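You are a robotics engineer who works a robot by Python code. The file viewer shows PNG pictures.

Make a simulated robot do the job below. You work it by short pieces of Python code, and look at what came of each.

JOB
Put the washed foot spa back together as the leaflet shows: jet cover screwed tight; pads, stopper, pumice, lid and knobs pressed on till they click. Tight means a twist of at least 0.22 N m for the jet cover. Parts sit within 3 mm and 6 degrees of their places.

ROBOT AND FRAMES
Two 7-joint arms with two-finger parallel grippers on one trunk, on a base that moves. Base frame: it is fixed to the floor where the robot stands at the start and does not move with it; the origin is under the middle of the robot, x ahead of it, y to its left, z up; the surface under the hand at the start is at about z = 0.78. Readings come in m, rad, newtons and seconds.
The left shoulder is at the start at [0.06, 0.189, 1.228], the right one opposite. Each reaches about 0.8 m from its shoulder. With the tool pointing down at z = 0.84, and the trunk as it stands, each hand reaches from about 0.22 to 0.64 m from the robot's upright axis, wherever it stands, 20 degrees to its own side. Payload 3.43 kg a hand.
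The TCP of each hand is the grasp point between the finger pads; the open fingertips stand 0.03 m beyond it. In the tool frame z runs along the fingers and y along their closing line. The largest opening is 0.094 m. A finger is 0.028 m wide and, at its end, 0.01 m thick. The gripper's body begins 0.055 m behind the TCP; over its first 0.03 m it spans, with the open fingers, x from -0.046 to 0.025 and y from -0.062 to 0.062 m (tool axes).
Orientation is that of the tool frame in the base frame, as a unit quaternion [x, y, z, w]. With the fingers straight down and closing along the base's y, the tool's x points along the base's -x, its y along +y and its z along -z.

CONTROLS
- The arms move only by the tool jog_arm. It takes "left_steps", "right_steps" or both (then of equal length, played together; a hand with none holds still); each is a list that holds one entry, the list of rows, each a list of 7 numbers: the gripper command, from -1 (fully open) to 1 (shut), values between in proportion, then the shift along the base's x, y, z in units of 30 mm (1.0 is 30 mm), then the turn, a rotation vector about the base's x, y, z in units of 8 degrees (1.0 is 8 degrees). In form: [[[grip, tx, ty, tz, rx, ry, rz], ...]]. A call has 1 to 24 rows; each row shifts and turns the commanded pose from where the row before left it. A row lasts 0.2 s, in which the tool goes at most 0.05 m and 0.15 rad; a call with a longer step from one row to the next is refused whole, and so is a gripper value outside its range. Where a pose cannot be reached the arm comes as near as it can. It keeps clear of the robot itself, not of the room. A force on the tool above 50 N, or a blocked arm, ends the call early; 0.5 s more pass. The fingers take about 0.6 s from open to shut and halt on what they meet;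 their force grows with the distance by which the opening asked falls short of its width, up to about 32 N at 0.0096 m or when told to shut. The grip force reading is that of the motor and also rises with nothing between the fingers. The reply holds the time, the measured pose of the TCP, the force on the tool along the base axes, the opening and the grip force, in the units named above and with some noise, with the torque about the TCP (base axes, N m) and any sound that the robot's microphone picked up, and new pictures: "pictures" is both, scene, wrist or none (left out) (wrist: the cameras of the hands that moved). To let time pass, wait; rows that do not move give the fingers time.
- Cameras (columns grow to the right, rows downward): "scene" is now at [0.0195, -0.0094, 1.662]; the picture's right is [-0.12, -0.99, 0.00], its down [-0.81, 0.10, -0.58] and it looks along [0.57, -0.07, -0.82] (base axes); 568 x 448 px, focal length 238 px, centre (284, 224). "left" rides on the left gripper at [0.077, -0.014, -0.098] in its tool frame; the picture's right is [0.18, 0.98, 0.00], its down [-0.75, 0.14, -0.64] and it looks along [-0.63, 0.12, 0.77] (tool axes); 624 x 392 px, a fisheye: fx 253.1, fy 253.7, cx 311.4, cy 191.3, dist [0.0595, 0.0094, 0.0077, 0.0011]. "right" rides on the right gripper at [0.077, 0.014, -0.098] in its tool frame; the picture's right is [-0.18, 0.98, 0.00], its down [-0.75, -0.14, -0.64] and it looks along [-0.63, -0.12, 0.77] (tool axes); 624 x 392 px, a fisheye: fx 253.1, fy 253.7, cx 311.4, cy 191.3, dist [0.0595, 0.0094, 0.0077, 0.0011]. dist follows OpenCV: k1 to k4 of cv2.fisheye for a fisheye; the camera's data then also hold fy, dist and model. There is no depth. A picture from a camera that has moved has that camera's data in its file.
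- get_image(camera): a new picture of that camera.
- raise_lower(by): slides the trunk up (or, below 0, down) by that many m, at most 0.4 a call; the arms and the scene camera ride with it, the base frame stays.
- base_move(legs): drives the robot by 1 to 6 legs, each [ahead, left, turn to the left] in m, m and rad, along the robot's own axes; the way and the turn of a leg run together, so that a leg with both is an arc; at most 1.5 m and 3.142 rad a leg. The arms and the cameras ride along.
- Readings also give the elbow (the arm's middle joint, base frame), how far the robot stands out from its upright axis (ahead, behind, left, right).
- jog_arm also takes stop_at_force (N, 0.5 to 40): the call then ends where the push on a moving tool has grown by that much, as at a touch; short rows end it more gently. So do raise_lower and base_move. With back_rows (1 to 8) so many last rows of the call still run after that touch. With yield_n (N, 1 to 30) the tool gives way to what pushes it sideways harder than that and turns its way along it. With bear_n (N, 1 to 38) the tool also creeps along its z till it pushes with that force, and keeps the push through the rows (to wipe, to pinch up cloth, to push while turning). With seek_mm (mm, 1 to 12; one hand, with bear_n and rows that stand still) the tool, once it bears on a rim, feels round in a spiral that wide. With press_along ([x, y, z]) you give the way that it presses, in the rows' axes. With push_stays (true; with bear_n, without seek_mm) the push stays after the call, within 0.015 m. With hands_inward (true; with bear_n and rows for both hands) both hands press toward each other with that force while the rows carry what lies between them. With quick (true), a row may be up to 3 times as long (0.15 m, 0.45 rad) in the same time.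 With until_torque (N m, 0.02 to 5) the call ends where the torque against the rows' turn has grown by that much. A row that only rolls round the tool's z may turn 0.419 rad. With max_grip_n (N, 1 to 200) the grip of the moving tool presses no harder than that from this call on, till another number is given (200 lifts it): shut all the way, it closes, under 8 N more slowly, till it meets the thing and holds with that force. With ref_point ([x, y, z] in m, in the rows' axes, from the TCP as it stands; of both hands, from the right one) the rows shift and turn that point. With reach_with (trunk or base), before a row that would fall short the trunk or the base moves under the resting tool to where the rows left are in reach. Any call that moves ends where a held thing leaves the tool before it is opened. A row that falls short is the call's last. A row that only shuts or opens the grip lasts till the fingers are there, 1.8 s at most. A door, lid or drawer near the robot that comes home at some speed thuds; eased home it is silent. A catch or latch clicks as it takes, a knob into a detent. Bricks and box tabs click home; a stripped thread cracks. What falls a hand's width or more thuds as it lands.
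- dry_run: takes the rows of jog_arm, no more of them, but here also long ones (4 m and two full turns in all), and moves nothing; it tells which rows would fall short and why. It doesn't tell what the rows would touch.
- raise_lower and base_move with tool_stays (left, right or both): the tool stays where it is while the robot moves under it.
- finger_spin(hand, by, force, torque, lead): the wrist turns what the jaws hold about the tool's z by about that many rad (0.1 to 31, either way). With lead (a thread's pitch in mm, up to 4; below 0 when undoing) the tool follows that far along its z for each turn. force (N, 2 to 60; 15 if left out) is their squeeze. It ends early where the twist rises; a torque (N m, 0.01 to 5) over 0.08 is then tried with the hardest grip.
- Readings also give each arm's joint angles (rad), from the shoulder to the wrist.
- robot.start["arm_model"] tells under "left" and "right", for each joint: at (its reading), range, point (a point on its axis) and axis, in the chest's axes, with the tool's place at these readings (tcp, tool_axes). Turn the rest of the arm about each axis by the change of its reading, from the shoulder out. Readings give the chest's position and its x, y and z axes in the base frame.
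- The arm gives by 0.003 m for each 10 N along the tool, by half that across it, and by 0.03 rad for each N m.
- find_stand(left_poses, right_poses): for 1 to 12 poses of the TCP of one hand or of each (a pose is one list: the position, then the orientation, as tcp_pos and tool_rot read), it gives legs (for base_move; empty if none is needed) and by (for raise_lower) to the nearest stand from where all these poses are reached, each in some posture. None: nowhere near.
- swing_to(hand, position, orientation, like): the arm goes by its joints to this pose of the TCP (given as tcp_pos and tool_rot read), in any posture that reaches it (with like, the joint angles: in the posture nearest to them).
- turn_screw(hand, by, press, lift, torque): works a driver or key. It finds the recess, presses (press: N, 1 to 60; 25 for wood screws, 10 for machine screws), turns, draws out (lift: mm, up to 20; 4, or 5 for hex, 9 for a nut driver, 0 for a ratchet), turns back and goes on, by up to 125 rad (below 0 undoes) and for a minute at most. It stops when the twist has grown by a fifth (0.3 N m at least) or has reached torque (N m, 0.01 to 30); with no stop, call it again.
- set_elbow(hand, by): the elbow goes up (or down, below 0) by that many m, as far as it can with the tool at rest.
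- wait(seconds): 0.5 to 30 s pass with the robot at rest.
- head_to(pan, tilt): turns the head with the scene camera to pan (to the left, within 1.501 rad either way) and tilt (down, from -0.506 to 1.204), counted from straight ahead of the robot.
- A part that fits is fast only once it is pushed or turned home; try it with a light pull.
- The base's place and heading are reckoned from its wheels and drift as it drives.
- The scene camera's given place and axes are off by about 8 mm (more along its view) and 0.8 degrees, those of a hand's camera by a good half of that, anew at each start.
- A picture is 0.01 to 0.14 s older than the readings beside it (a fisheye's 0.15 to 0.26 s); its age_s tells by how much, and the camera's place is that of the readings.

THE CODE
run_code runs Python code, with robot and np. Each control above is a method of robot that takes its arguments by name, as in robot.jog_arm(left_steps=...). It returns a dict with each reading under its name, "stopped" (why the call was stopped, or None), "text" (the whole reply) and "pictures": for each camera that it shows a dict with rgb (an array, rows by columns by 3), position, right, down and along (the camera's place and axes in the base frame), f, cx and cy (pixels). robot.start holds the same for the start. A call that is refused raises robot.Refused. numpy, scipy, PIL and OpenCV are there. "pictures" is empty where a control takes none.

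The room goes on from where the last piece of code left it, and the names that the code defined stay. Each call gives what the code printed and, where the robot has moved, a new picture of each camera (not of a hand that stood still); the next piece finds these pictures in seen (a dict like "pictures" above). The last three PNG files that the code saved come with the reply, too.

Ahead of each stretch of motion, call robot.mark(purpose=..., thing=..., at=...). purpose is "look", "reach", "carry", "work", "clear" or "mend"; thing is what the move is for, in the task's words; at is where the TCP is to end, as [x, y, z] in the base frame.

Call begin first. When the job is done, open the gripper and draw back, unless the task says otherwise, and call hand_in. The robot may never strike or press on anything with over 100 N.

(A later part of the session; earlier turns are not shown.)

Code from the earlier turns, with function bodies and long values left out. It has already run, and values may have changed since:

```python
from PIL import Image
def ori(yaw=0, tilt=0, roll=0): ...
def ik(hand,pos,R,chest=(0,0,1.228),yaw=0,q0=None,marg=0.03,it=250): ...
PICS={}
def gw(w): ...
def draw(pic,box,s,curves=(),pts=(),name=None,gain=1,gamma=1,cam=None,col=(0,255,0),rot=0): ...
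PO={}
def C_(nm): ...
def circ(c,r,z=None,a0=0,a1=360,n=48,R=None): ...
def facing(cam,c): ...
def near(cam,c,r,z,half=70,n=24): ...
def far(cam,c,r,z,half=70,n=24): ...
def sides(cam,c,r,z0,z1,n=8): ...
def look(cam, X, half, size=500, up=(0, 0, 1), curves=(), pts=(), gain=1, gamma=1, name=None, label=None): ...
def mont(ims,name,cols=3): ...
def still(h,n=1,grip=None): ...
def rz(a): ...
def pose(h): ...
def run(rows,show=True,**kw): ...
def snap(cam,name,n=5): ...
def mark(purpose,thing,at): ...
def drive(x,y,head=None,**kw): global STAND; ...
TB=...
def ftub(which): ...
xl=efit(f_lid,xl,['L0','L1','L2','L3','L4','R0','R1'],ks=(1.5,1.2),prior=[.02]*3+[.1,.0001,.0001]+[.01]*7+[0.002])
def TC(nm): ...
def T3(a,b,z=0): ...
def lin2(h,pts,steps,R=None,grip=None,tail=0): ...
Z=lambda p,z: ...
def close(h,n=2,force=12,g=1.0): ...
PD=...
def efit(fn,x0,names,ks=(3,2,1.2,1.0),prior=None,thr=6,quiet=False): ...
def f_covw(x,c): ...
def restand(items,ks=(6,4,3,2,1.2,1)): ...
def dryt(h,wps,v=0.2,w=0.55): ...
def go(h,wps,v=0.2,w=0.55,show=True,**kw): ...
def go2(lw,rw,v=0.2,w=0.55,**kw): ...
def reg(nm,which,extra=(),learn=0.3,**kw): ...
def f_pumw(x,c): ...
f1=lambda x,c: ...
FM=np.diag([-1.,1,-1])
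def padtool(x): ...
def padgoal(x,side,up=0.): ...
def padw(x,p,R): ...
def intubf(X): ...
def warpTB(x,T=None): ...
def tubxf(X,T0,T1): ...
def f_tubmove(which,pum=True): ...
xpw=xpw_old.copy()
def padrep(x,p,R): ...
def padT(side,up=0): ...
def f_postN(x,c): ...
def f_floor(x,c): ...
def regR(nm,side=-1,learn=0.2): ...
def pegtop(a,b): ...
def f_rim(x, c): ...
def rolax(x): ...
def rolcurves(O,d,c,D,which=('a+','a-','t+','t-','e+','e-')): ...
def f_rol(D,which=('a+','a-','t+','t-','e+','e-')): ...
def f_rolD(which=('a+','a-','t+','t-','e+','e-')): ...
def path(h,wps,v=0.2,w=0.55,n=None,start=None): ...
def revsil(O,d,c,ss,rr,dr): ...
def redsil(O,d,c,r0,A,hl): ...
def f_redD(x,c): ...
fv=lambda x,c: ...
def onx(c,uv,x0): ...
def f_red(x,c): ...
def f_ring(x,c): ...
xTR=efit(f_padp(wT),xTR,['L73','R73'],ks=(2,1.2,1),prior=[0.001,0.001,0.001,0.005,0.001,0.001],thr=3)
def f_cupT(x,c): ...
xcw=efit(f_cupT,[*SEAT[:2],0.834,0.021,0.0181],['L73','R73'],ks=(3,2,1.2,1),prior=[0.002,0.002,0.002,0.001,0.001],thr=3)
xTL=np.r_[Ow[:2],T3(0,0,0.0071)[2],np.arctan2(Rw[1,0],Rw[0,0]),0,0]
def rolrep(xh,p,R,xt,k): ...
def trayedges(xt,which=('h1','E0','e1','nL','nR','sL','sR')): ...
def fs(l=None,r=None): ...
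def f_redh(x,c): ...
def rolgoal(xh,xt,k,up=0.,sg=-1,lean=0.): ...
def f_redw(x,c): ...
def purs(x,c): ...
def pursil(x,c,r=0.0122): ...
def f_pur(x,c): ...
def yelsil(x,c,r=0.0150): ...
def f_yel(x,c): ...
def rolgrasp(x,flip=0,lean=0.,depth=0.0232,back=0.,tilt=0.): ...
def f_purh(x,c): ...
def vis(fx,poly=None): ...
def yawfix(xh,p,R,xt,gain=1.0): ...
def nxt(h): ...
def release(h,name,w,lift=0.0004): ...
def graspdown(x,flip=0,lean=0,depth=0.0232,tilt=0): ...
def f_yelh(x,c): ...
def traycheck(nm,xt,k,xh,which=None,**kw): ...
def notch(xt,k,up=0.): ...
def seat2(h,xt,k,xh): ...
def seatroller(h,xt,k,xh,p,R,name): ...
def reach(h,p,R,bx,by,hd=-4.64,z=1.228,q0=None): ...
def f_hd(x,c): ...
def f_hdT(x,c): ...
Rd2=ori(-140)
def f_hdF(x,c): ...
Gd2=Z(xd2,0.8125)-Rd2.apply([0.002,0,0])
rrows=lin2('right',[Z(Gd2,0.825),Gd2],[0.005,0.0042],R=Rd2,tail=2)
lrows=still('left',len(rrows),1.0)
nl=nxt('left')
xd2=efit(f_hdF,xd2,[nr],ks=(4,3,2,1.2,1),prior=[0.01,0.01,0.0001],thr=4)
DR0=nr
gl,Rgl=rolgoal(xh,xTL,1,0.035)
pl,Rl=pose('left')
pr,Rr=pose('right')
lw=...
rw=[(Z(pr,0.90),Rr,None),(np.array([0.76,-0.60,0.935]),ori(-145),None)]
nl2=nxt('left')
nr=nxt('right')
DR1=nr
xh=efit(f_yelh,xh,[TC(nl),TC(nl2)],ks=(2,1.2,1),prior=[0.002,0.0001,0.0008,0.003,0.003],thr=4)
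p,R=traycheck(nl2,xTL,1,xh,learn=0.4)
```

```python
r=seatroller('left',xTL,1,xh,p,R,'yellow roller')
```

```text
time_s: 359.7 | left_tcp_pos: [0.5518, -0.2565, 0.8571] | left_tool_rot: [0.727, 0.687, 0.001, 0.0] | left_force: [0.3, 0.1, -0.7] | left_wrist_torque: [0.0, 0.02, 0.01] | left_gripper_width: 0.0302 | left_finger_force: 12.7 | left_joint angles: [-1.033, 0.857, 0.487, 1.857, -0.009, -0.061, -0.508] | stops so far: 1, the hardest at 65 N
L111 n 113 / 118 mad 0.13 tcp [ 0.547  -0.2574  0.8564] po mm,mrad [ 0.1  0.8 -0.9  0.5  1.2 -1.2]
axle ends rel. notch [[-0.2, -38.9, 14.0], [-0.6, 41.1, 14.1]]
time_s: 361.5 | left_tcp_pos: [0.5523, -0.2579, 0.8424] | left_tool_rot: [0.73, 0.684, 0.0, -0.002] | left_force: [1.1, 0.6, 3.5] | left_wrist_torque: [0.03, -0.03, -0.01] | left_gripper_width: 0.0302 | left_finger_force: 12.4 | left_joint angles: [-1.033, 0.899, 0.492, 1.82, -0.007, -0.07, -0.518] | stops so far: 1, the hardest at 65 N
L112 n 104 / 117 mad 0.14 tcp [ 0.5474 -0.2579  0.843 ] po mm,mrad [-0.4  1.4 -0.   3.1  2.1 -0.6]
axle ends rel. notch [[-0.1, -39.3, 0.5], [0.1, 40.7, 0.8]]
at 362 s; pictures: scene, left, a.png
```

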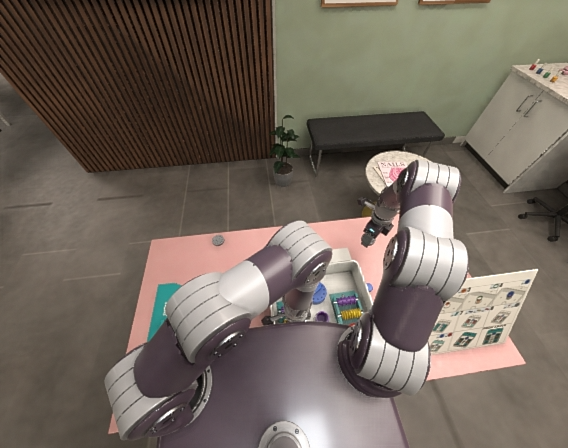

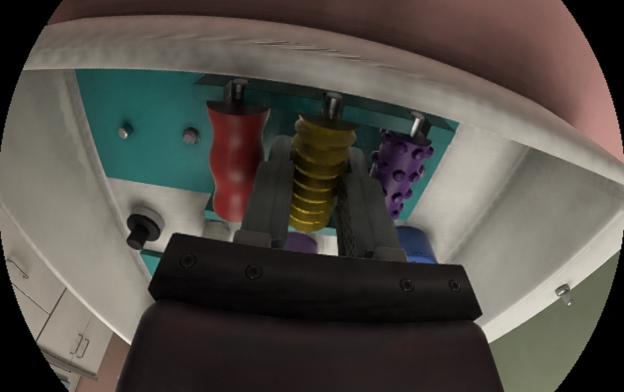

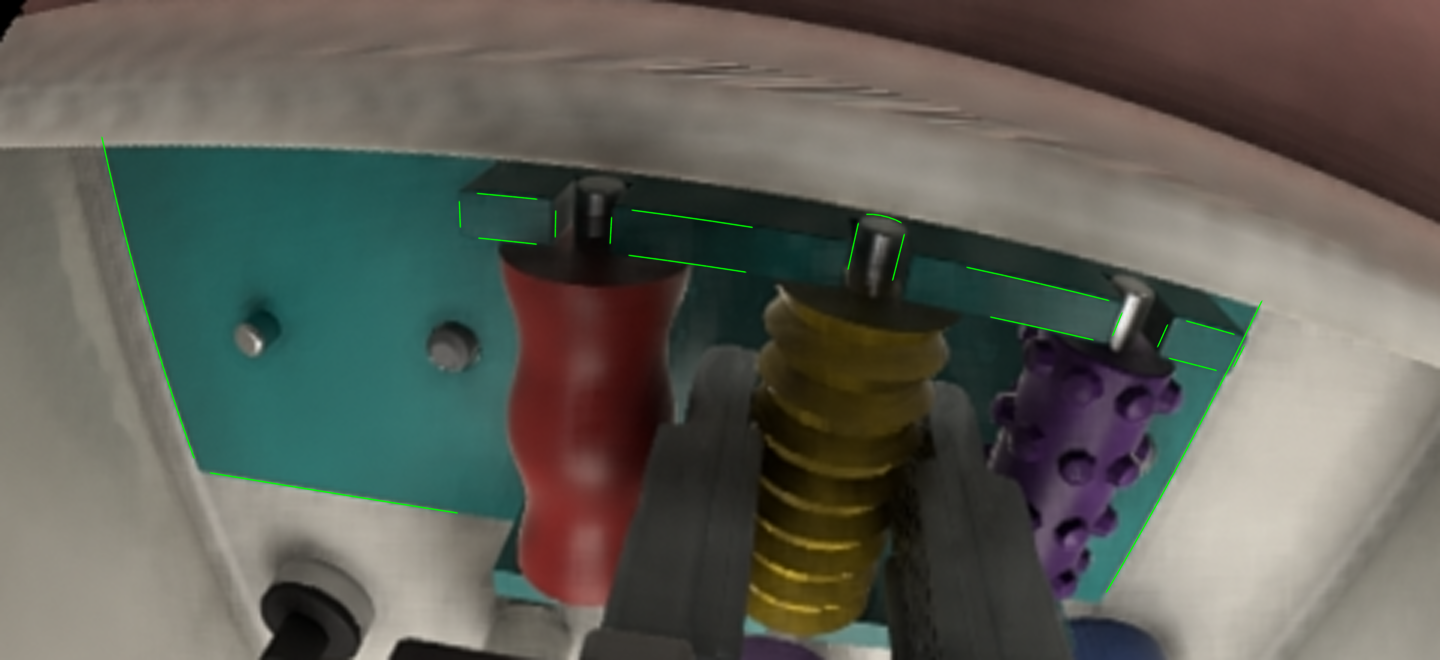

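```python
r=release('left','yellow roller',0.0352,0.0008)
pl,Rl=pose('left');Rd1=ori(-115);xd1=np.array([0.9575,-0.0198,0.788]);Gd1=Z(xd1,0.812)-Rd1.apply([0.002,0.0007,0])
lw=[(Z(pl,0.875),Rl,None,0.06),(Z(pl,0.912),ori(-94),None),(np.array([0.60,-0.22,0.942]),ori(-96),None),(np.array([0.88,-0.05,0.915]),ori(-112),gw(0.07)),(Z(Gd1,0.87),Rd1,None),(Z(Gd1,0.838),Rd1,None)]
mark('reach','left pad',Gd1)
r=go('left',lw,0.22,0.6)
nl=nxt('left')
xd1=efit(f_hdF,xd1,[nl],ks=(6,4,3,2,1.2,1),prior=[0.01,0.01,0.0001],thr=4)
p,R=pose('left');print('disc in tool',R.inv().apply(xd1-p))
def dshow(c,x): return look(c,x,0.045,500,curves=f_hdF(x,c)+[circ(x,0.0195,x[2]+0.001),circ(x,0.0095,x[2]+0.001),near(c,x,0.0255,x[2]-0.012,70)])
mont([dshow(C_(nl),xd1),look(C_(nl),xd1,0.045,500)],'b.png',2)
```

```text
time_s: 362.4 | left_tcp_pos: [0.5523, -0.2583, 0.8432] | left_tool_rot: [0.73, 0.684, 0.0, -0.002] | left_force: [0.1, -0.2, 0.5] | left_mean force: [0.14, -0.25, 0.24] | left_wrist_torque: [0.03, 0.0, 0.04] | left_gripper_width: 0.0352 | left_finger_force: 0.1 | left_joint angles: [-1.035, 0.902, 0.49, 1.817, -0.012, -0.066, -0.511] | stops so far: 1, the hardest at 65 N
time_s: 366.4 | left_tcp_pos: [0.9578, -0.0156, 0.8382] | left_tool_rot: [0.84, 0.542, -0.001, 0.001] | left_force: [-0.8, -0.3, -0.1] | left_wrist_torque: [0.02, 0.03, 0.05] | left_gripper_width: 0.0703 | left_finger_force: 0.1 | left_joint angles: [0.024, 1.506, 0.037, 0.777, 0.007, 0.82, -1.948] | stops so far: 1, the hardest at 65 N
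fit [ 0.9593 -0.0227  0.788 ] n 36 of 36 mad px 0.19
disc in tool [-0.0001  0.0036  0.0507]
at 366 s; pictures: scene, left, b.png
```

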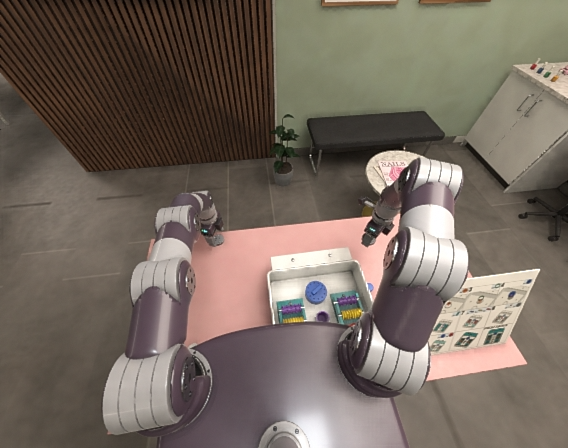

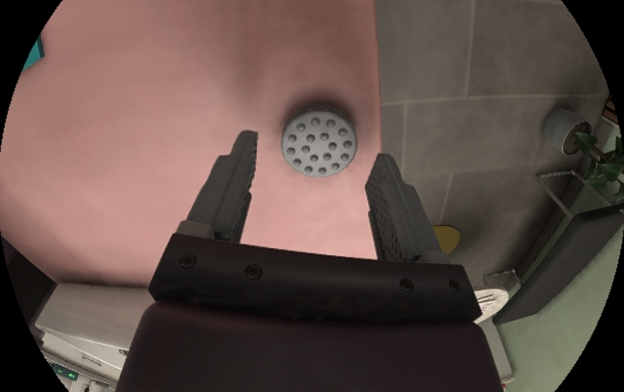

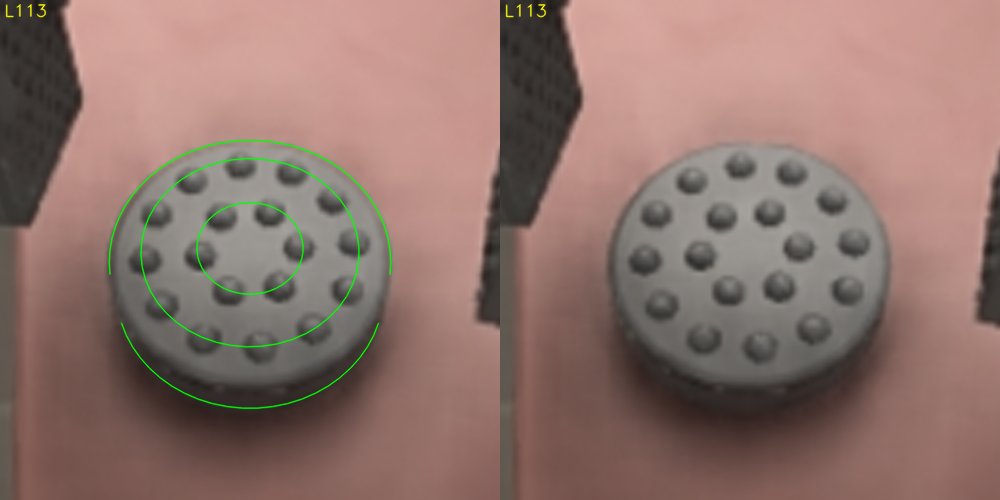

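```python
Gd1=Z(xd1,0.8122)-Rd1.apply([0.0015,0.0007,0])
rows=lin2('left',[Z(Gd1,0.826),Gd1],[0.006,0.004],R=Rd1,tail=2)
print(robot.dry_run(left_steps=[rows])['text'][:100])
r=run({'left':rows},stop_at_force=8)
nl=nxt('left')
xd1=efit(f_hdF,xd1,[nl],ks=(4,3,2,1.2,1),prior=[0.01,0.01,0.0001],thr=4)
p,R=pose('left');dl_=R.inv().apply(xd1-p);print('disc in tool',dl_)
if not r['stopped'] and abs(dl_[0]-0.002)<0.004 and abs(dl_[1])<0.005 and 0.021<dl_[2]<0.0265:
    r=close('left',2,200);DL0=nxt('left')
```

```text
every row is in reach
time_s: 369.0 | left_tcp_pos: [0.9601, -0.0195, 0.8128] | left_tool_rot: [0.841, 0.541, -0.001, 0.003] | left_force: [0.0, -0.8, -0.5] | left_mean force: [-0.07, -0.28, -0.03] | left_wrist_torque: [-0.01, 0.06, -0.01] | left_gripper_width: 0.0703 | left_finger_force: 0.1 | left_joint angles: [0.017, 1.621, 0.003, 0.67, 0.007, 0.843, -1.941] | stops so far: 1, the hardest at 65 N
fit [ 0.9583 -0.0249  0.788 ] n 36 of 36 mad px 0.29
disc in tool [0.0003 0.0003 0.0255]
time_s: 370.1 | left_tcp_pos: [0.9598, -0.0194, 0.8126] | left_tool_rot: [0.84, 0.542, -0.001, 0.001] | left_force: [-0.6, -0.6, 0.2] | left_mean force: [-0.11, 0.06, 0.21] | left_wrist_torque: [0.03, 0.0, -0.03] | left_gripper_width: 0.0501 | left_finger_force: 31.5 | left_joint angles: [0.017, 1.625, 0.002, 0.667, 0.005, 0.848, -1.939] | stops so far: 1, the hardest at 65 N
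at 370 s; pictures: scene, left
```

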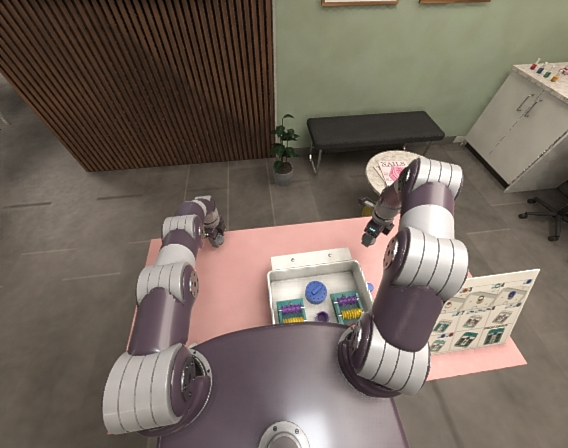

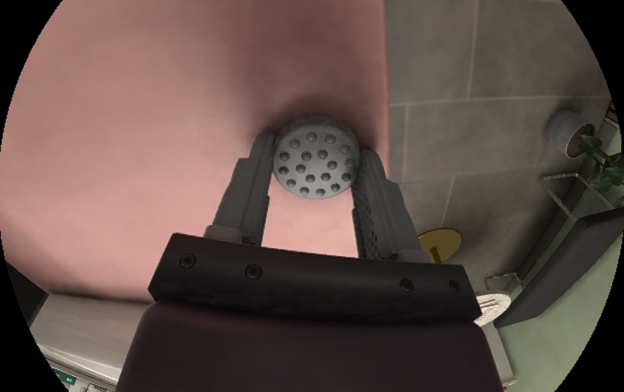

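```python
def heel(xt,up=0.): return xt[:3]+rz(xt[3])@[PD['pu'],0,up]
print(heel(xTL),heel(xTR),xl)
def reach(h,p,R,bx,by,hd=-4.6,z=1.226):
    best=None
    for q0 in([0,1.0,0.4,1.4,0,0.3,0],[-0.7,1.0,0.4,1.6,0,0.2,-1.5],[0.2,0.9,0.6,2.0,0,-0.3,2.0],[0.2,0.9,0.6,2.0,0,-0.3,-2.0]):
        q,e=ik(h,p,R,(bx,by,z),hd,q0=np.array(q0,float))
        if best is None or e<best[0]-1e-4: best=(e,q)
    return float(round(best[0]*1000,1)),best[1].round(2).tolist()
for b in[(0.19,-0.27),(0.2,-0.27)]:
    print(b)
    for h,nm_,p_,R_ in[('left','heelL',Z(heel(xTL),0.84),ori(-165)),('left','heelL hi',Z(heel(xTL),0.94),ori(-165)),('right','heelR',Z(heel(xTR),0.84),ori(-160)),('right','heelR hi',Z(heel(xTR),0.94),ori(-160)),
        ('left','lid pick',[0.626,0.193,0.815],ori(-5)),('left','lid put',T3(0.068,0,0.125),ori(86)),('left','lid put',T3(0.068,0,0.125),ori(-94)),('left','lid hi',T3(0.068,0,0.17),ori(-94)),('left','knobL',T3(0.108,0.07,0.125),ori(-30)),('left','knobL hi',T3(0.108,0.07,0.16),ori(-30)),('right','knobR',T3(0.108,-0.07,0.16),ori(-150))]:
        print('  ',nm_,reach(h,p_,R_,*b))
```

```text
[ 0.4204 -0.2474  0.8013] [ 0.4069 -0.4469  0.8014] [ 0.6295  0.1525  0.7803 -1.6688  0.0012  0.0098  0.0697  0.0267 -0.0796 -0.0203  0.1684  0.1486  0.0066  0.0032]
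(0.19, -0.27)
   heelL (0.0, [-0.72, 0.66, 0.92, 1.8, -0.0, -0.24, -2.08])
   heelL hi (0.1, [-0.72, 0.39, 0.69, 2.16, -0.01, -0.1, -2.07])
   heelR (0.0, [-0.17, 0.86, 0.7, 2.1, -0.0, -0.52, 2.88])
   heelR hi (0.0, [-0.17, -0.13, 1.29, 1.98, 0.43, 0.0, 2.46])
   lid pick (0.0, [0.74, 1.23, 0.31, 1.15, -0.0, 0.45, -0.74])
   lid put (0.0, [-0.49, 1.17, 0.16, 1.04, 0.0, 0.77, 2.07])
   lid put (0.0, [-0.49, 1.17, 0.15, 1.05, 0.0, 0.77, -1.07])
   lid hi (0.0, [-0.49, 1.07, 0.14, 1.1, 0.0, 0.83, -1.07])
   knobL (0.1, [-0.34, 1.21, 0.13, 1.0, 0.0, 0.81, -0.11])
   knobL hi (0.1, [-0.34, 1.13, 0.12, 1.05, 0.0, 0.85, -0.11])
   knobR (0.1, [-0.13, 1.02, 0.19, 1.18, 0.0, 0.75, 2.66])
(0.2, -0.27)
   heelL (0.0, [-0.75, 0.67, 0.91, 1.84, -0.0, -0.27, -2.04])
   heelL hi (0.1, [-0.75, 0.16, 1.0, 1.99, -0.21, -0.0, -1.84])
   heelR (0.0, [-0.18, 0.87, 0.72, 2.12, -0.0, -0.56, 2.89])
   heelR hi (0.1, [-0.18, -0.18, 1.34, 1.99, 0.32, -0.0, 2.58])
   lid pick (0.0, [0.75, 1.21, 0.33, 1.19, -0.0, 0.42, -0.76])
   lid put (0.0, [-0.5, 1.13, 0.18, 1.09, 0.0, 0.74, 2.08])
   lid put (0.0, [-0.5, 1.14, 0.17, 1.09, 0.0, 0.74, -1.06])
   lid hi (0.0, [-0.5, 1.03, 0.16, 1.15, 0.0, 0.8, -1.06])
   knobL (0.0, [-0.34, 1.17, 0.15, 1.05, 0.0, 0.77, -0.1])
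   knobL hi (0.0, [-0.34, 1.09, 0.15, 1.1, 0.0, 0.81, -0.1])
   knobR (0.1, [-0.13, 0.98, 0.22, 1.23, 0.0, 0.72, 2.66])
at 370 s; pictures: none, as the robot has not moved
```

```python
pl,Rl=pose('left');pr,Rr=pose('right')
lw=[(pl+[-0.005,0,0.05],Rl,None),(np.array([0.88,-0.04,0.92]),ori(-128),None),(np.array([0.70,-0.06,0.95]),ori(-160),None)]
rw=[(np.array([0.74,-0.55,0.95]),ori(-143),None),(np.array([0.65,-0.345,0.955]),ori(-140),None)]
mark('carry','both pads',Z(heel(xTL),0.84))
r=go2(lw,rw,0.22,0.6)
r=drive(0.19,-0.27)
nl=nxt('left');nr=nxt('right');snap('scene','S117')
print(pose('left')[0],pose('right')[0])
```

```text
time_s: 373.2 | left_tcp_pos: [0.6987, -0.0569, 0.9474] | left_tool_rot: [0.984, 0.176, 0.001, 0.0] | left_force: [-0.6, -0.3, -0.9] | left_wrist_torque: [-0.01, -0.01, 0.03] | left_gripper_width: 0.0501 | left_finger_force: 32.3 | left_joint angles: [-0.173, 0.466, 0.56, 2.005, -0.009, 0.106, -2.527] | right_tcp_pos: [0.6543, -0.3435, 0.9563] | right_tool_rot: [0.937, 0.348, -0.003, 0.002] | right_force: [0.3, -0.8, -0.1] | right_wrist_torque: [0.0, -0.02, 0.0] | right_gripper_width: 0.0508 | right_finger_force: 31.9 | right_joint angles: [-0.152, 0.243, 0.82, 1.936, -0.047, 0.145, 2.552] | stops so far: 1, the hardest at 65 N
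time_s: 375.2 | left_tcp_pos: [0.5536, -0.1603, 0.9483] | left_tool_rot: [0.984, 0.177, 0.002, 0.0] | left_force: [-0.7, -0.7, -0.6] | left_wrist_torque: [-0.01, 0.01, -0.03] | left_gripper_width: 0.0501 | left_finger_force: 32.1 | left_joint angles: [-0.173, 0.464, 0.56, 2.005, -0.012, 0.106, -2.525] | right_tcp_pos: [0.5077, -0.4473, 0.9561] | right_tool_rot: [0.937, 0.35, 0.002, 0.001] | right_force: [-0.5, 0.5, -0.6] | right_wrist_torque: [0.01, -0.02, 0.04] | right_gripper_width: 0.0508 | right_finger_force: 32.3 | right_joint angles: [-0.152, 0.241, 0.822, 1.939, -0.033, 0.136, 2.536] | stops so far: 1, the hardest at 65 N
[0.1948, -0.2726, -0.072] [0.1992, -0.2741, 1.224] None
[ 0.5511 -0.1618  0.9483] [ 0.5022 -0.4487  0.9561]
at 375 s; pictures: scene, right, left
```

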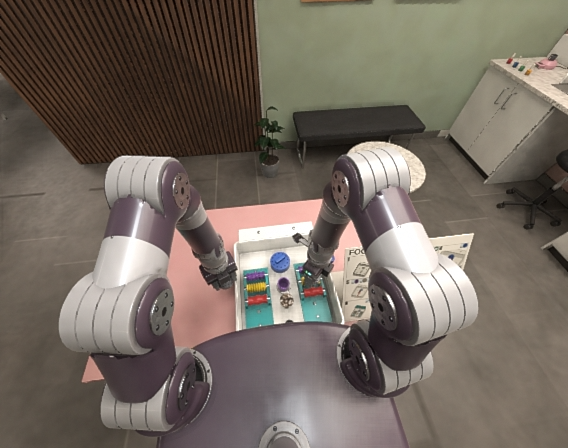

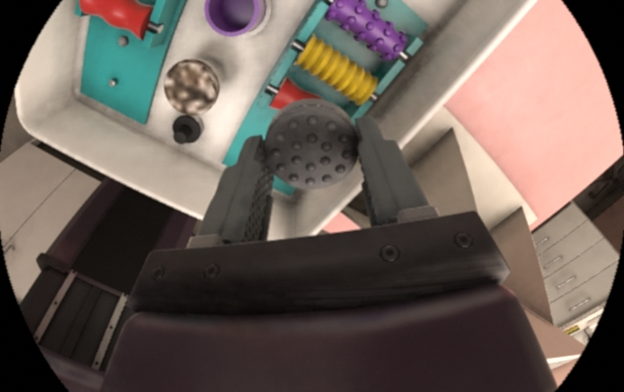

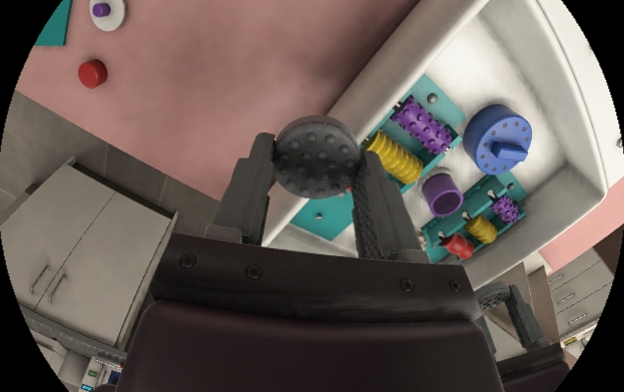

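```python
print(nl,nr,DR0,DR1,DL0)
OCD={'left':np.array([[270,130],[290,112],[340,110],[365,140],[390,175],[410,260],[205,240],[235,160],[255,128]],np.float32),
     'right':np.array([[262,115],[285,96],[330,93],[360,112],[385,118],[410,165],[442,215],[185,250],[215,170],[245,130]],np.float32)}
restand([(nr,[vis(trayedges(xTL,('e1','sR','h2')),OCD['right']),vis(trayedges(xTR,('sL','nR')),OCD['right']),(f_pumw,xpw),(f_postN,None)]),(nl,[vis(trayedges(xTL,('E0','h1')),OCD['left']),(f_cupT,xcw),(f_covw,None),trayedges(xTR,('E0',))]),('S117',[(ftub(['pinL','pinR']),TB),trayedges(xTL,('E0',)),(f_covw,None),(f_pumw,xpw),(f_cupT,xcw)])],ks=(6,5,4,3,2,1.2,1))
def f_pin(x,c): return [near(c,x,x[3],x[2],75,10),far(c,x,x[3]-0.0004,x[2]+x[4],80,10)]+sides(c,x,x[3],x[2]+0.001,x[2]+x[4]-0.001,3)
xpR=efit(f_pin,[*heel(xTR),0.0038,0.007],['R76','R77','R78','L87','L90','L93','L94','L95','L96'],ks=(3,2,1.2,1),prior=[0.003,0.003,0.0003,0.001,0.003],thr=3)
xpL=efit(f_pin,[*heel(xTL),0.0038,0.007],['L99','L100','L101','L109','L111','L112','L84'],ks=(3,2,1.2,1),prior=[0.003,0.003,0.0003,0.001,0.003],thr=3)
print((xpR[:3]-xTR[:3])@rz(xTR[3])*1000,(xpL[:3]-xTL[:3])@rz(xTL[3])*1000)
ims=[look(C_(nm),x[:3]+[0,0,0.004],0.012,300,curves=f_pin(x,C_(nm))) for nm,x in(('R77',xpR),('L90',xpR),('L96',xpR),('L101',xpL),('L112',xpL),(nr,xpL))]
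mont(ims,'a.png',6)
xdR=efit(f_hdF,[-0.002,0,-0.0235],[TC(DR0),TC(DR1)],ks=(4,3,2,1.2,1),prior=[0.01,0.01,0.0001],thr=4)
xdL=efit(f_hdF,[-0.0003,0.0007,-0.025],[TC(DL0),TC(nl)],ks=(4,3,2,1.2,1),prior=[0.01,0.01,0.0001],thr=4)
mont([dshow(TC(DR1),xdR),look(TC(DR1),xdR,0.045,500,gamma=0.6),dshow(TC(DL0),xdL),look(TC(nl),xdL,0.045,500,gamma=0.6)],'b.png',2)
```

```text
L116 R117 R108 R110 L115
stand 5 [ -1.   -1.7 -10.5] po [ 0.5 -0.2 -0.8  1.8  1.5  0.8 -0.4  0.1 -0.4  0.6 -0.  -2.  -0.1  0.1  0.2  0.4 -0.3  0.5] n 491 mad 0.3
fit [ 0.4069 -0.4462  0.8015  0.0038  0.0074] n 220 of 234 mad px 0.17
fit [ 0.4202 -0.2473  0.8012  0.0039  0.0075] n 166 of 182 mad px 0.11
[-200.3841    0.7035    0.1058] [-200.52      0.117    -0.1413]
fit [-0.0019 -0.0004 -0.0235] n 46 of 72 mad px 0.11
fit [-0.0014  0.001  -0.025 ] n 47 of 72 mad px 0.3
at 375 s; pictures: a.png, b.png
```

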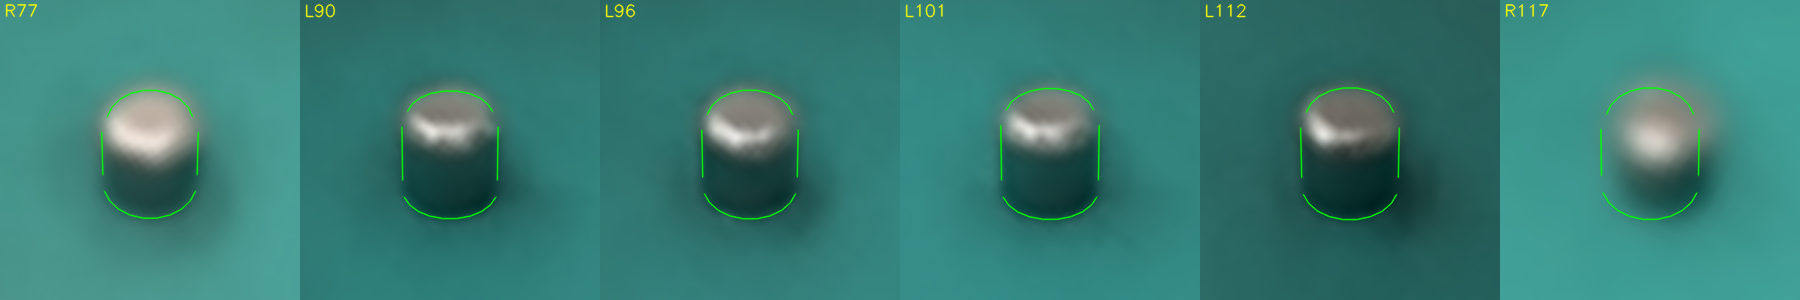

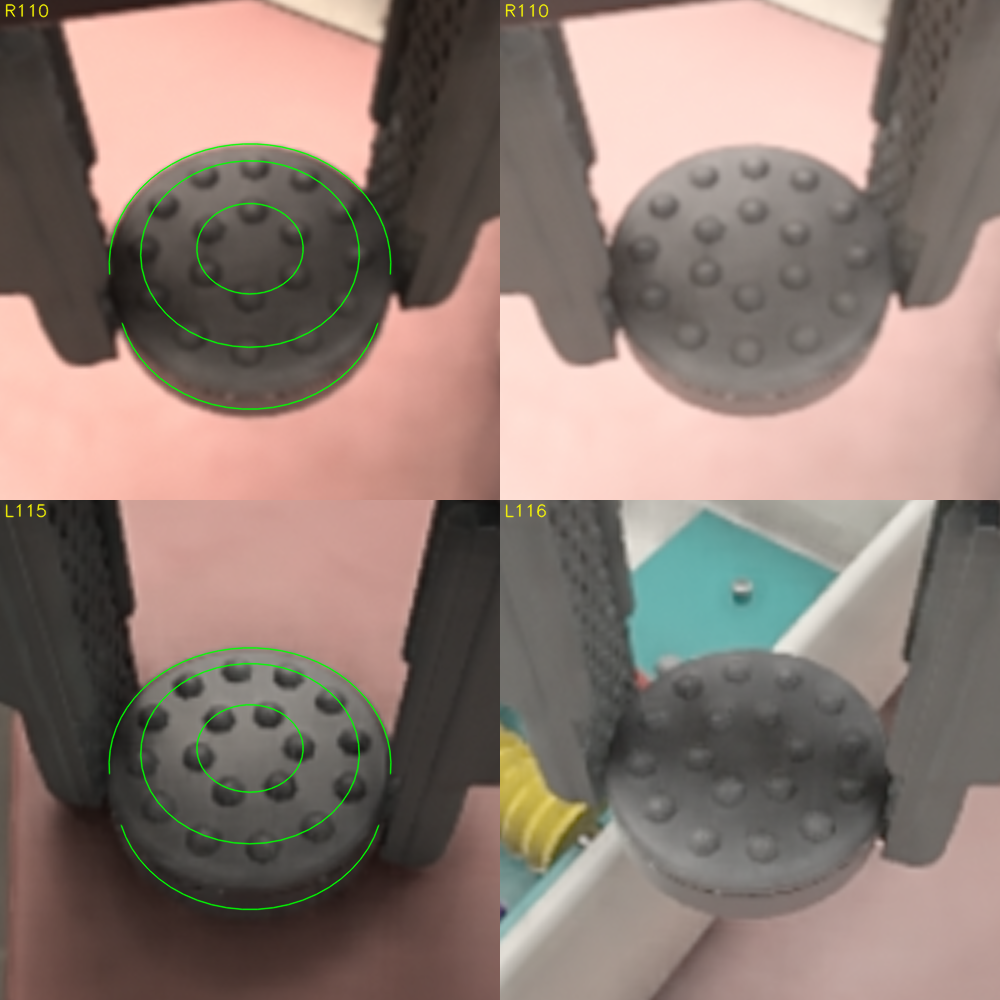

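```python
def discsil(C,T,r,c,e=0.002,nearhalf=55,farhalf=75):
    # C: centre of the bottom face; far outline of the rounded top edge, near outline of the bottom edge
    f=facing(c,C);a=np.radians(np.linspace(f+180-farhalf,f+180+farhalf,30));u=np.c_[np.cos(a),np.sin(a),0*a]
    K=C+u*(r-e)+[0,0,T-e];v=c['position']-K;ph=np.arctan2(-(v*u).sum(1),v[:,2])
    return [K+e*(np.cos(ph)[:,None]*u+np.sin(ph)[:,None]*[0,0,1]),near(c,C,r,C[2],nearhalf)]
for nms in(['L44'],['L45'],['L43'],['L102'],['L29'],['L28']):
    x_=efit(lambda x,c:discsil(x[:3],x[3],0.0257,c,farhalf=95,nearhalf=80),[0.958,-0.02,0.7758,0.013],nms,ks=(4,3,2,1.2,1),prior=[0.005,0.005,0.0005,0.005],thr=3)
for nms,x0 in(([DR1],[-0.002,0,-0.0352]),([nl],[-0.002,0.0007,-0.0365])):
    for T in(0.012,0.013,0.014):
        x_=efit(lambda x,c:discsil(x[:3],T,0.0257,c,farhalf=70),x0,[TC(n_) for n_ in nms],ks=(3,2,1.2,1),prior=[0.005,0.005,0.003],thr=3)
```

```text
fit [ 0.9567 -0.0198  0.7759  0.0129] n 51 of 54 mad px 0.12
fit [ 0.9584 -0.0211  0.776   0.0131] n 50 of 54 mad px 0.1
fit [ 0.9591 -0.0224  0.776   0.0134] n 54 of 54 mad px 0.14
fit [ 0.9578 -0.021   0.7759  0.0131] n 52 of 54 mad px 0.08
fit [ 0.9579 -0.0207  0.7761  0.0137] n 53 of 54 mad px 0.11
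fit [ 0.9588 -0.0203  0.7759  0.0137] n 53 of 54 mad px 0.13
fit [-0.0038 -0.0002 -0.0336] n 49 of 54 mad px 0.1
fit [-0.0033 -0.0003 -0.0352] n 49 of 54 mad px 0.1
fit [-0.0028 -0.0004 -0.0367] n 49 of 54 mad px 0.11
fit [-0.0039  0.0007 -0.0347] n 47 of 54 mad px 0.1
fit [-0.0033  0.0008 -0.0364] n 48 of 54 mad px 0.11
fit [-0.0026  0.0009 -0.0381] n 48 of 54 mad px 0.13
at 375 s; pictures: none, as the robot has not moved
```

```python
XD={'right':np.array([-0.0033,-0.0003,-0.0353]),'left':np.array([-0.0033,0.0008,-0.0365])};PIN={'right':xpR[:3].copy(),'left':xpL[:3].copy()}
RD={'right':ori(-140),'left':ori(-165)}
def dgoal(h,up=0.,R=None): R=R or RD[h];return PIN[h]+[0,0,up]-R.apply(FM@XD[h])
lw=[(np.array([0.45,-0.235,0.945]),RD['left'],None),(dgoal('left',0.08),RD['left'],None)]
rw=[(np.array([0.43,-0.447,0.945]),RD['right'],None),(dgoal('right',0.08),RD['right'],None)]
print(dryt('left',lw+[(dgoal('left',0.0),RD['left'],None)],0.15),dryt('right',rw+[(dgoal('right',0.0),RD['right'],None)],0.15))
r=go2(lw,rw,0.15,0.6)
nl=nxt('left');nr=nxt('right')
```

```text
every row is in reach every row is in reach
time_s: 377.4 | left_tcp_pos: [0.4179, -0.2499, 0.918] | left_tool_rot: [0.991, 0.135, 0.0, 0.002] | left_force: [0.1, -0.3, -0.6] | left_wrist_torque: [0.03, -0.03, 0.05] | left_gripper_width: 0.0501 | left_finger_force: 32.2 | left_joint angles: [-0.757, 0.417, 0.761, 2.126, -0.016, -0.164, -2.023] | right_tcp_pos: [0.4094, -0.4496, 0.9199] | right_tool_rot: [0.939, 0.345, 0.0, 0.001] | right_force: [0.4, 0.7, -0.3] | right_wrist_torque: [-0.01, -0.01, 0.02] | right_gripper_width: 0.0508 | right_finger_force: 32.0 | right_joint angles: [-0.18, -0.005, 1.253, 2.004, 0.035, -0.11, 2.506] | stops so far: 1, the hardest at 65 N
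at 377 s; pictures: scene, right, left
```

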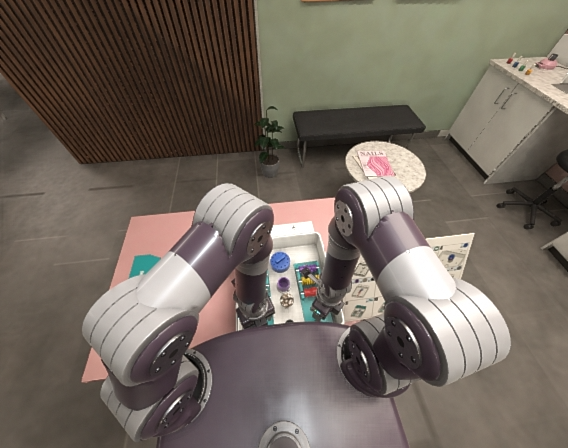

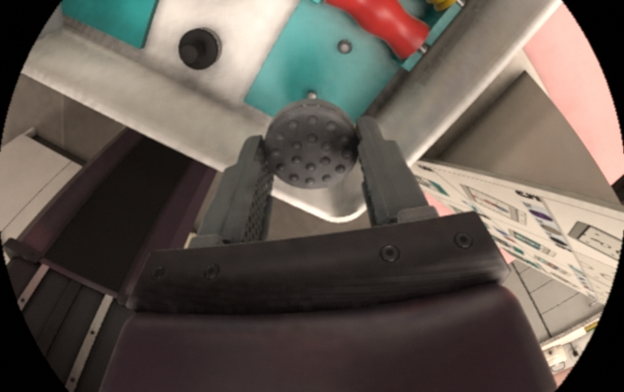

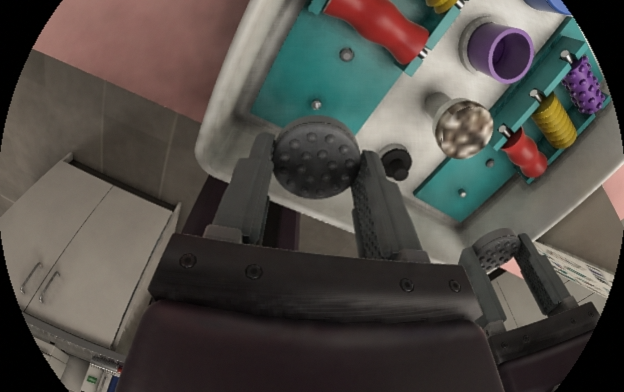

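```python
def dfeat(h,pin=False):
    xt=xTR if h=='right' else xTL;xo=xTL if h=='right' else xTR
    F=[vis(trayedges(xt,('e1','sL','sR','h2')),OCD[h]),vis(trayedges(xo,('e1','sR') if h=='right' else('e1','sL','h2')),OCD[h])]
    if pin: F+=[vis((f_pin,xpR if h=='right' else xpL),OCD[h])]
    return F
def dcheck(nm,learn=0.2,pin=False,extra=()):
    h=PICS[nm]['cam'];F=dfeat(h,pin)+list(extra);PO.pop(nm,None)
    p,R=reg(nm,[],extra=F,learn=learn,sig=(0.002,0.005),thr=3,ks=(6,4,3,2,1.2,1));c=C_(nm)
    print(h,'disc bottom rel. pin foot',((p+R.apply(FM@XD[h])-PIN[h])*1000).round(1),'tilt',(R.apply([0,0,-1])[:2]*57.3).round(2))
    return p,R,draw(PICS[nm],(60,0,560,230),3,[X for f,x in F for X in f(x,c)],cam=c)
pr,Rr,a_=dcheck(nr,0.3,True);pl,Rl,b_=dcheck(nl,0.3,True)
Image.fromarray(np.vstack([a_,b_])).save('a.png')
```

```text
R119 n 74 / 94 mad 0.19 tcp [ 0.4053 -0.4527  0.9178] po mm,mrad [-0.1 -5.9 -2.6 22.  14.9 -0.9]
right disc bottom rel. pin foot [ 0.3 -3.4 81. ] tilt [ 0.77 -1.11]
L118 n 116 / 130 mad 0.22 tcp [ 0.4149 -0.2475  0.9167] po mm,mrad [-0.1  4.7 -3.6 -7.7 17.1  7.1]
left disc bottom rel. pin foot [-2.5 -0.5 79. ] tilt [0.99 0.65]
at 377 s; pictures: a.png
```

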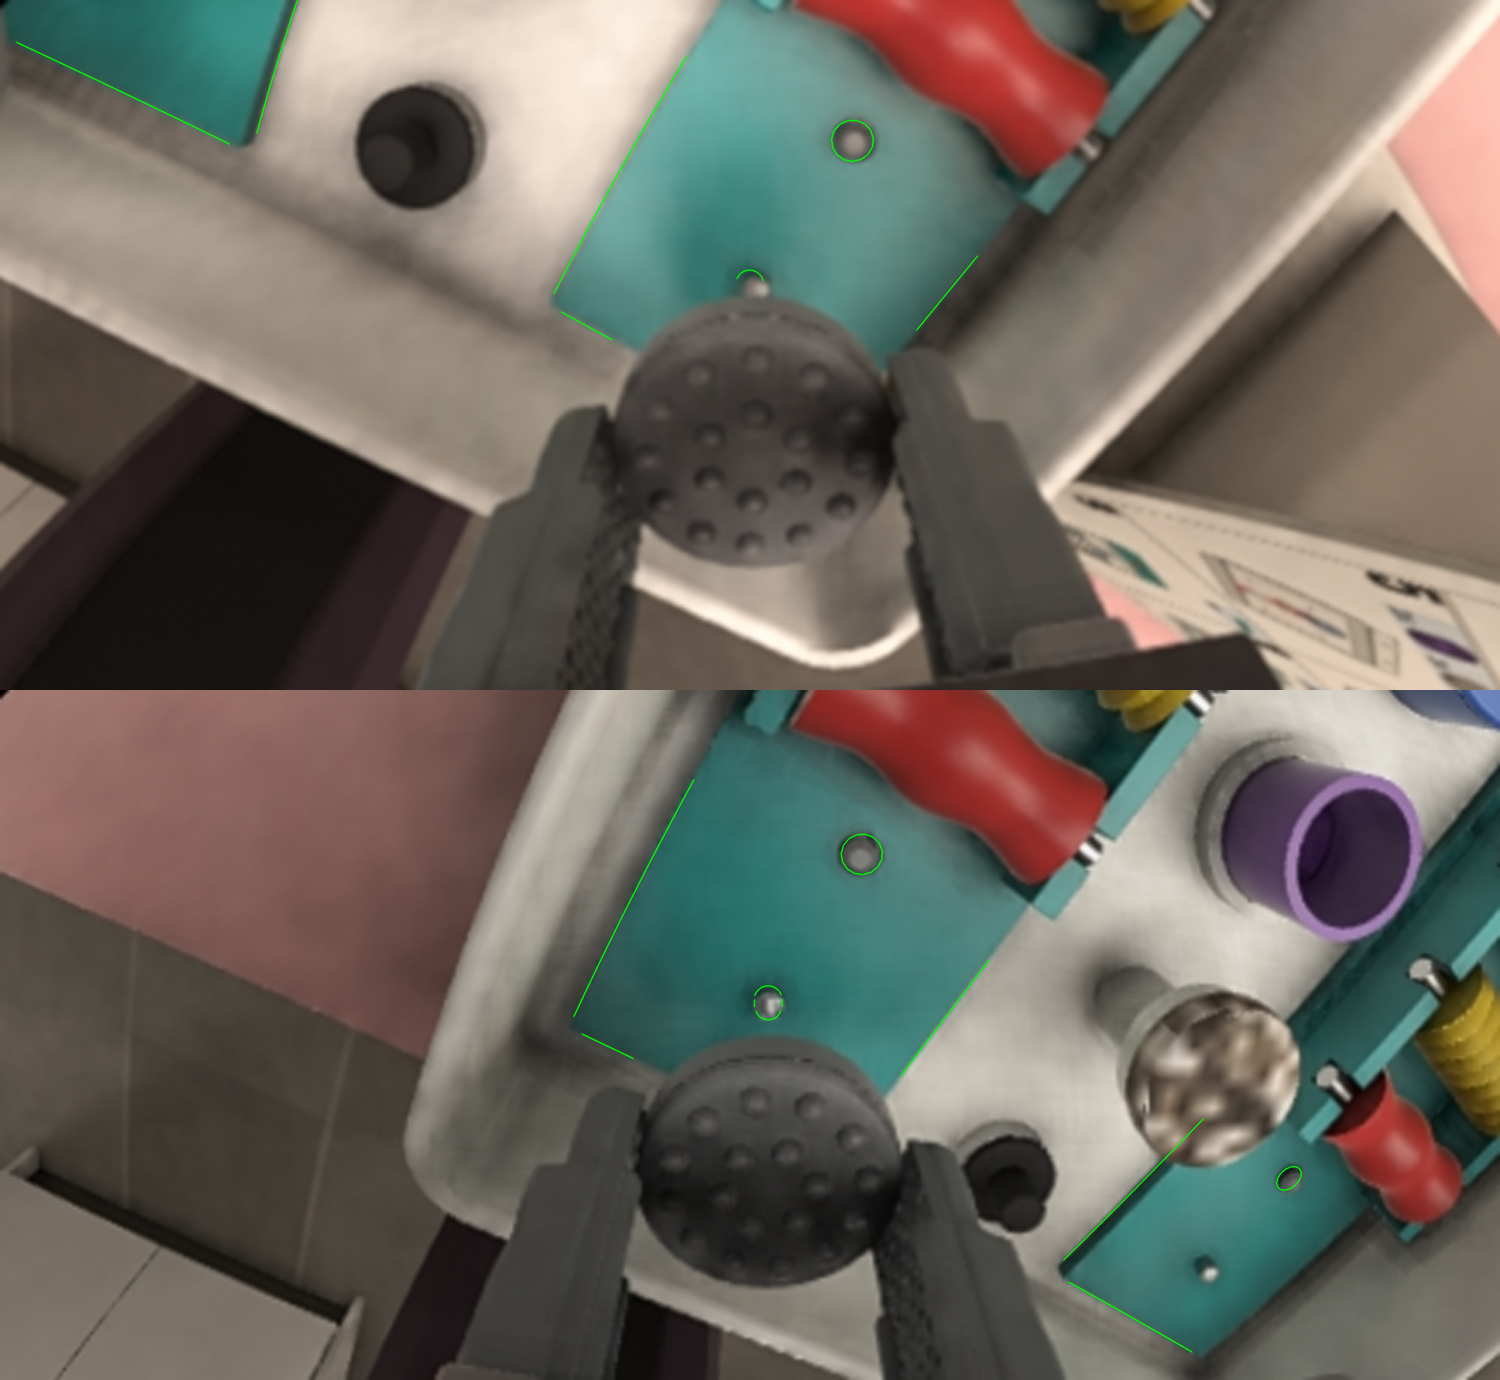

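```python
def dcheck(nm,learn=0.2,pin=False,extra=(),sr=0.0012):
    h=PICS[nm]['cam'];F=dfeat(h,pin)[0:1]+dfeat(h,pin)[2:]+list(extra);PO.pop(nm,None)
    p,R=reg(nm,[],extra=F,learn=learn,sig=(0.002,sr),thr=3,ks=(6,4,3,2,1.2,1));c=C_(nm)
    print(h,'disc bottom rel. pin foot',((p+R.apply(FM@XD[h])-PIN[h])*1000).round(1),'tilt',(R.apply([0,0,-1])[:2]*57.3).round(2))
    return p,R,draw(PICS[nm],(60,0,560,230),3,[X for f,x in F for X in f(x,c)],cam=c)
pr,Rr,a_=dcheck(nr,0.0,True);pl,Rl,b_=dcheck(nl,0.0,True,extra=[(f_cupT,xcw),(f_pumw,xpw)])
lrows=lin2('left',[dgoal('left',0.065),dgoal('left',0.0135)],[0.008,0.011],R=RD['left'],tail=2)
rrows=lin2('right',[dgoal('right',0.065),dgoal('right',0.0135)],[0.008,0.011],R=RD['right'],tail=2);n=max(len(lrows),len(rrows))
lrows+=still('left',n-len(lrows));rrows+=still('right',n-len(rrows))
r=run({'left':lrows,'right':rrows})
nl=nxt('left');nr=nxt('right')
pr,Rr,a_=dcheck(nr,0.2);pl,Rl,b_=dcheck(nl,0.2)
Image.fromarray(np.vstack([a_,b_])).save('a.png')
```

```text
R119 n 44 / 58 mad 0.18 tcp [ 0.4038 -0.45    0.9165] po mm,mrad [-2.9 -0.8 -3.7 -0.   0.  -0. ]
right disc bottom rel. pin foot [-0.7 -1.5 79.7] tilt [-0.07  0.16]
L118 n 185 / 192 mad 0.23 tcp [ 0.4141 -0.2496  0.9189] po mm,mrad [-2.4 -0.7  0.6 10.9 -0.   5.1]
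left disc bottom rel. pin foot [-2.7 -1.9 81.2] tilt [ 0.   -0.41]
time_s: 379.5 | left_tcp_pos: [0.4209, -0.2462, 0.8487] | left_tool_rot: [0.991, 0.135, 0.0, 0.002] | left_force: [-0.3, 0.5, -1.1] | left_mean force: [0.47, 0.0, -0.8] | left_wrist_torque: [-0.01, -0.03, 0.01] | left_gripper_width: 0.0501 | left_finger_force: 32.1 | left_joint angles: [-0.737, 0.654, 0.848, 1.923, -0.009, -0.288, -2.049] | right_tcp_pos: [0.4094, -0.4482, 0.8499] | right_tool_rot: [0.937, 0.349, 0.0, 0.001] | right_force: [0.0, -0.2, 0.0] | right_mean force: [0.02, 0.13, -0.01] | right_wrist_torque: [0.0, 0.04, 0.0] | right_gripper_width: 0.0508 | right_finger_force: 31.8 | right_joint angles: [-0.19, 0.264, 1.393, 1.721, 0.014, -0.237, 2.531] | stops so far: 1, the hardest at 65 N
R121 n 32 / 41 mad 0.3 tcp [ 0.4037 -0.4476  0.8473] po mm,mrad [-2.3 -0.3 -2.7 -0.   0.  -0.2]
right disc bottom rel. pin foot [-0.8  0.8 10.5] tilt [0.03 0.16]
L120 n 37 / 45 mad 0.2 tcp [ 0.4158 -0.2454  0.8475] po mm,mrad [-2.6  0.2 -1.5  0.   0.  -0. ]
left disc bottom rel. pin foot [-1.   1.8  9.8] tilt [-0.01  0.26]
at 380 s; pictures: scene, right, left, a.png
```

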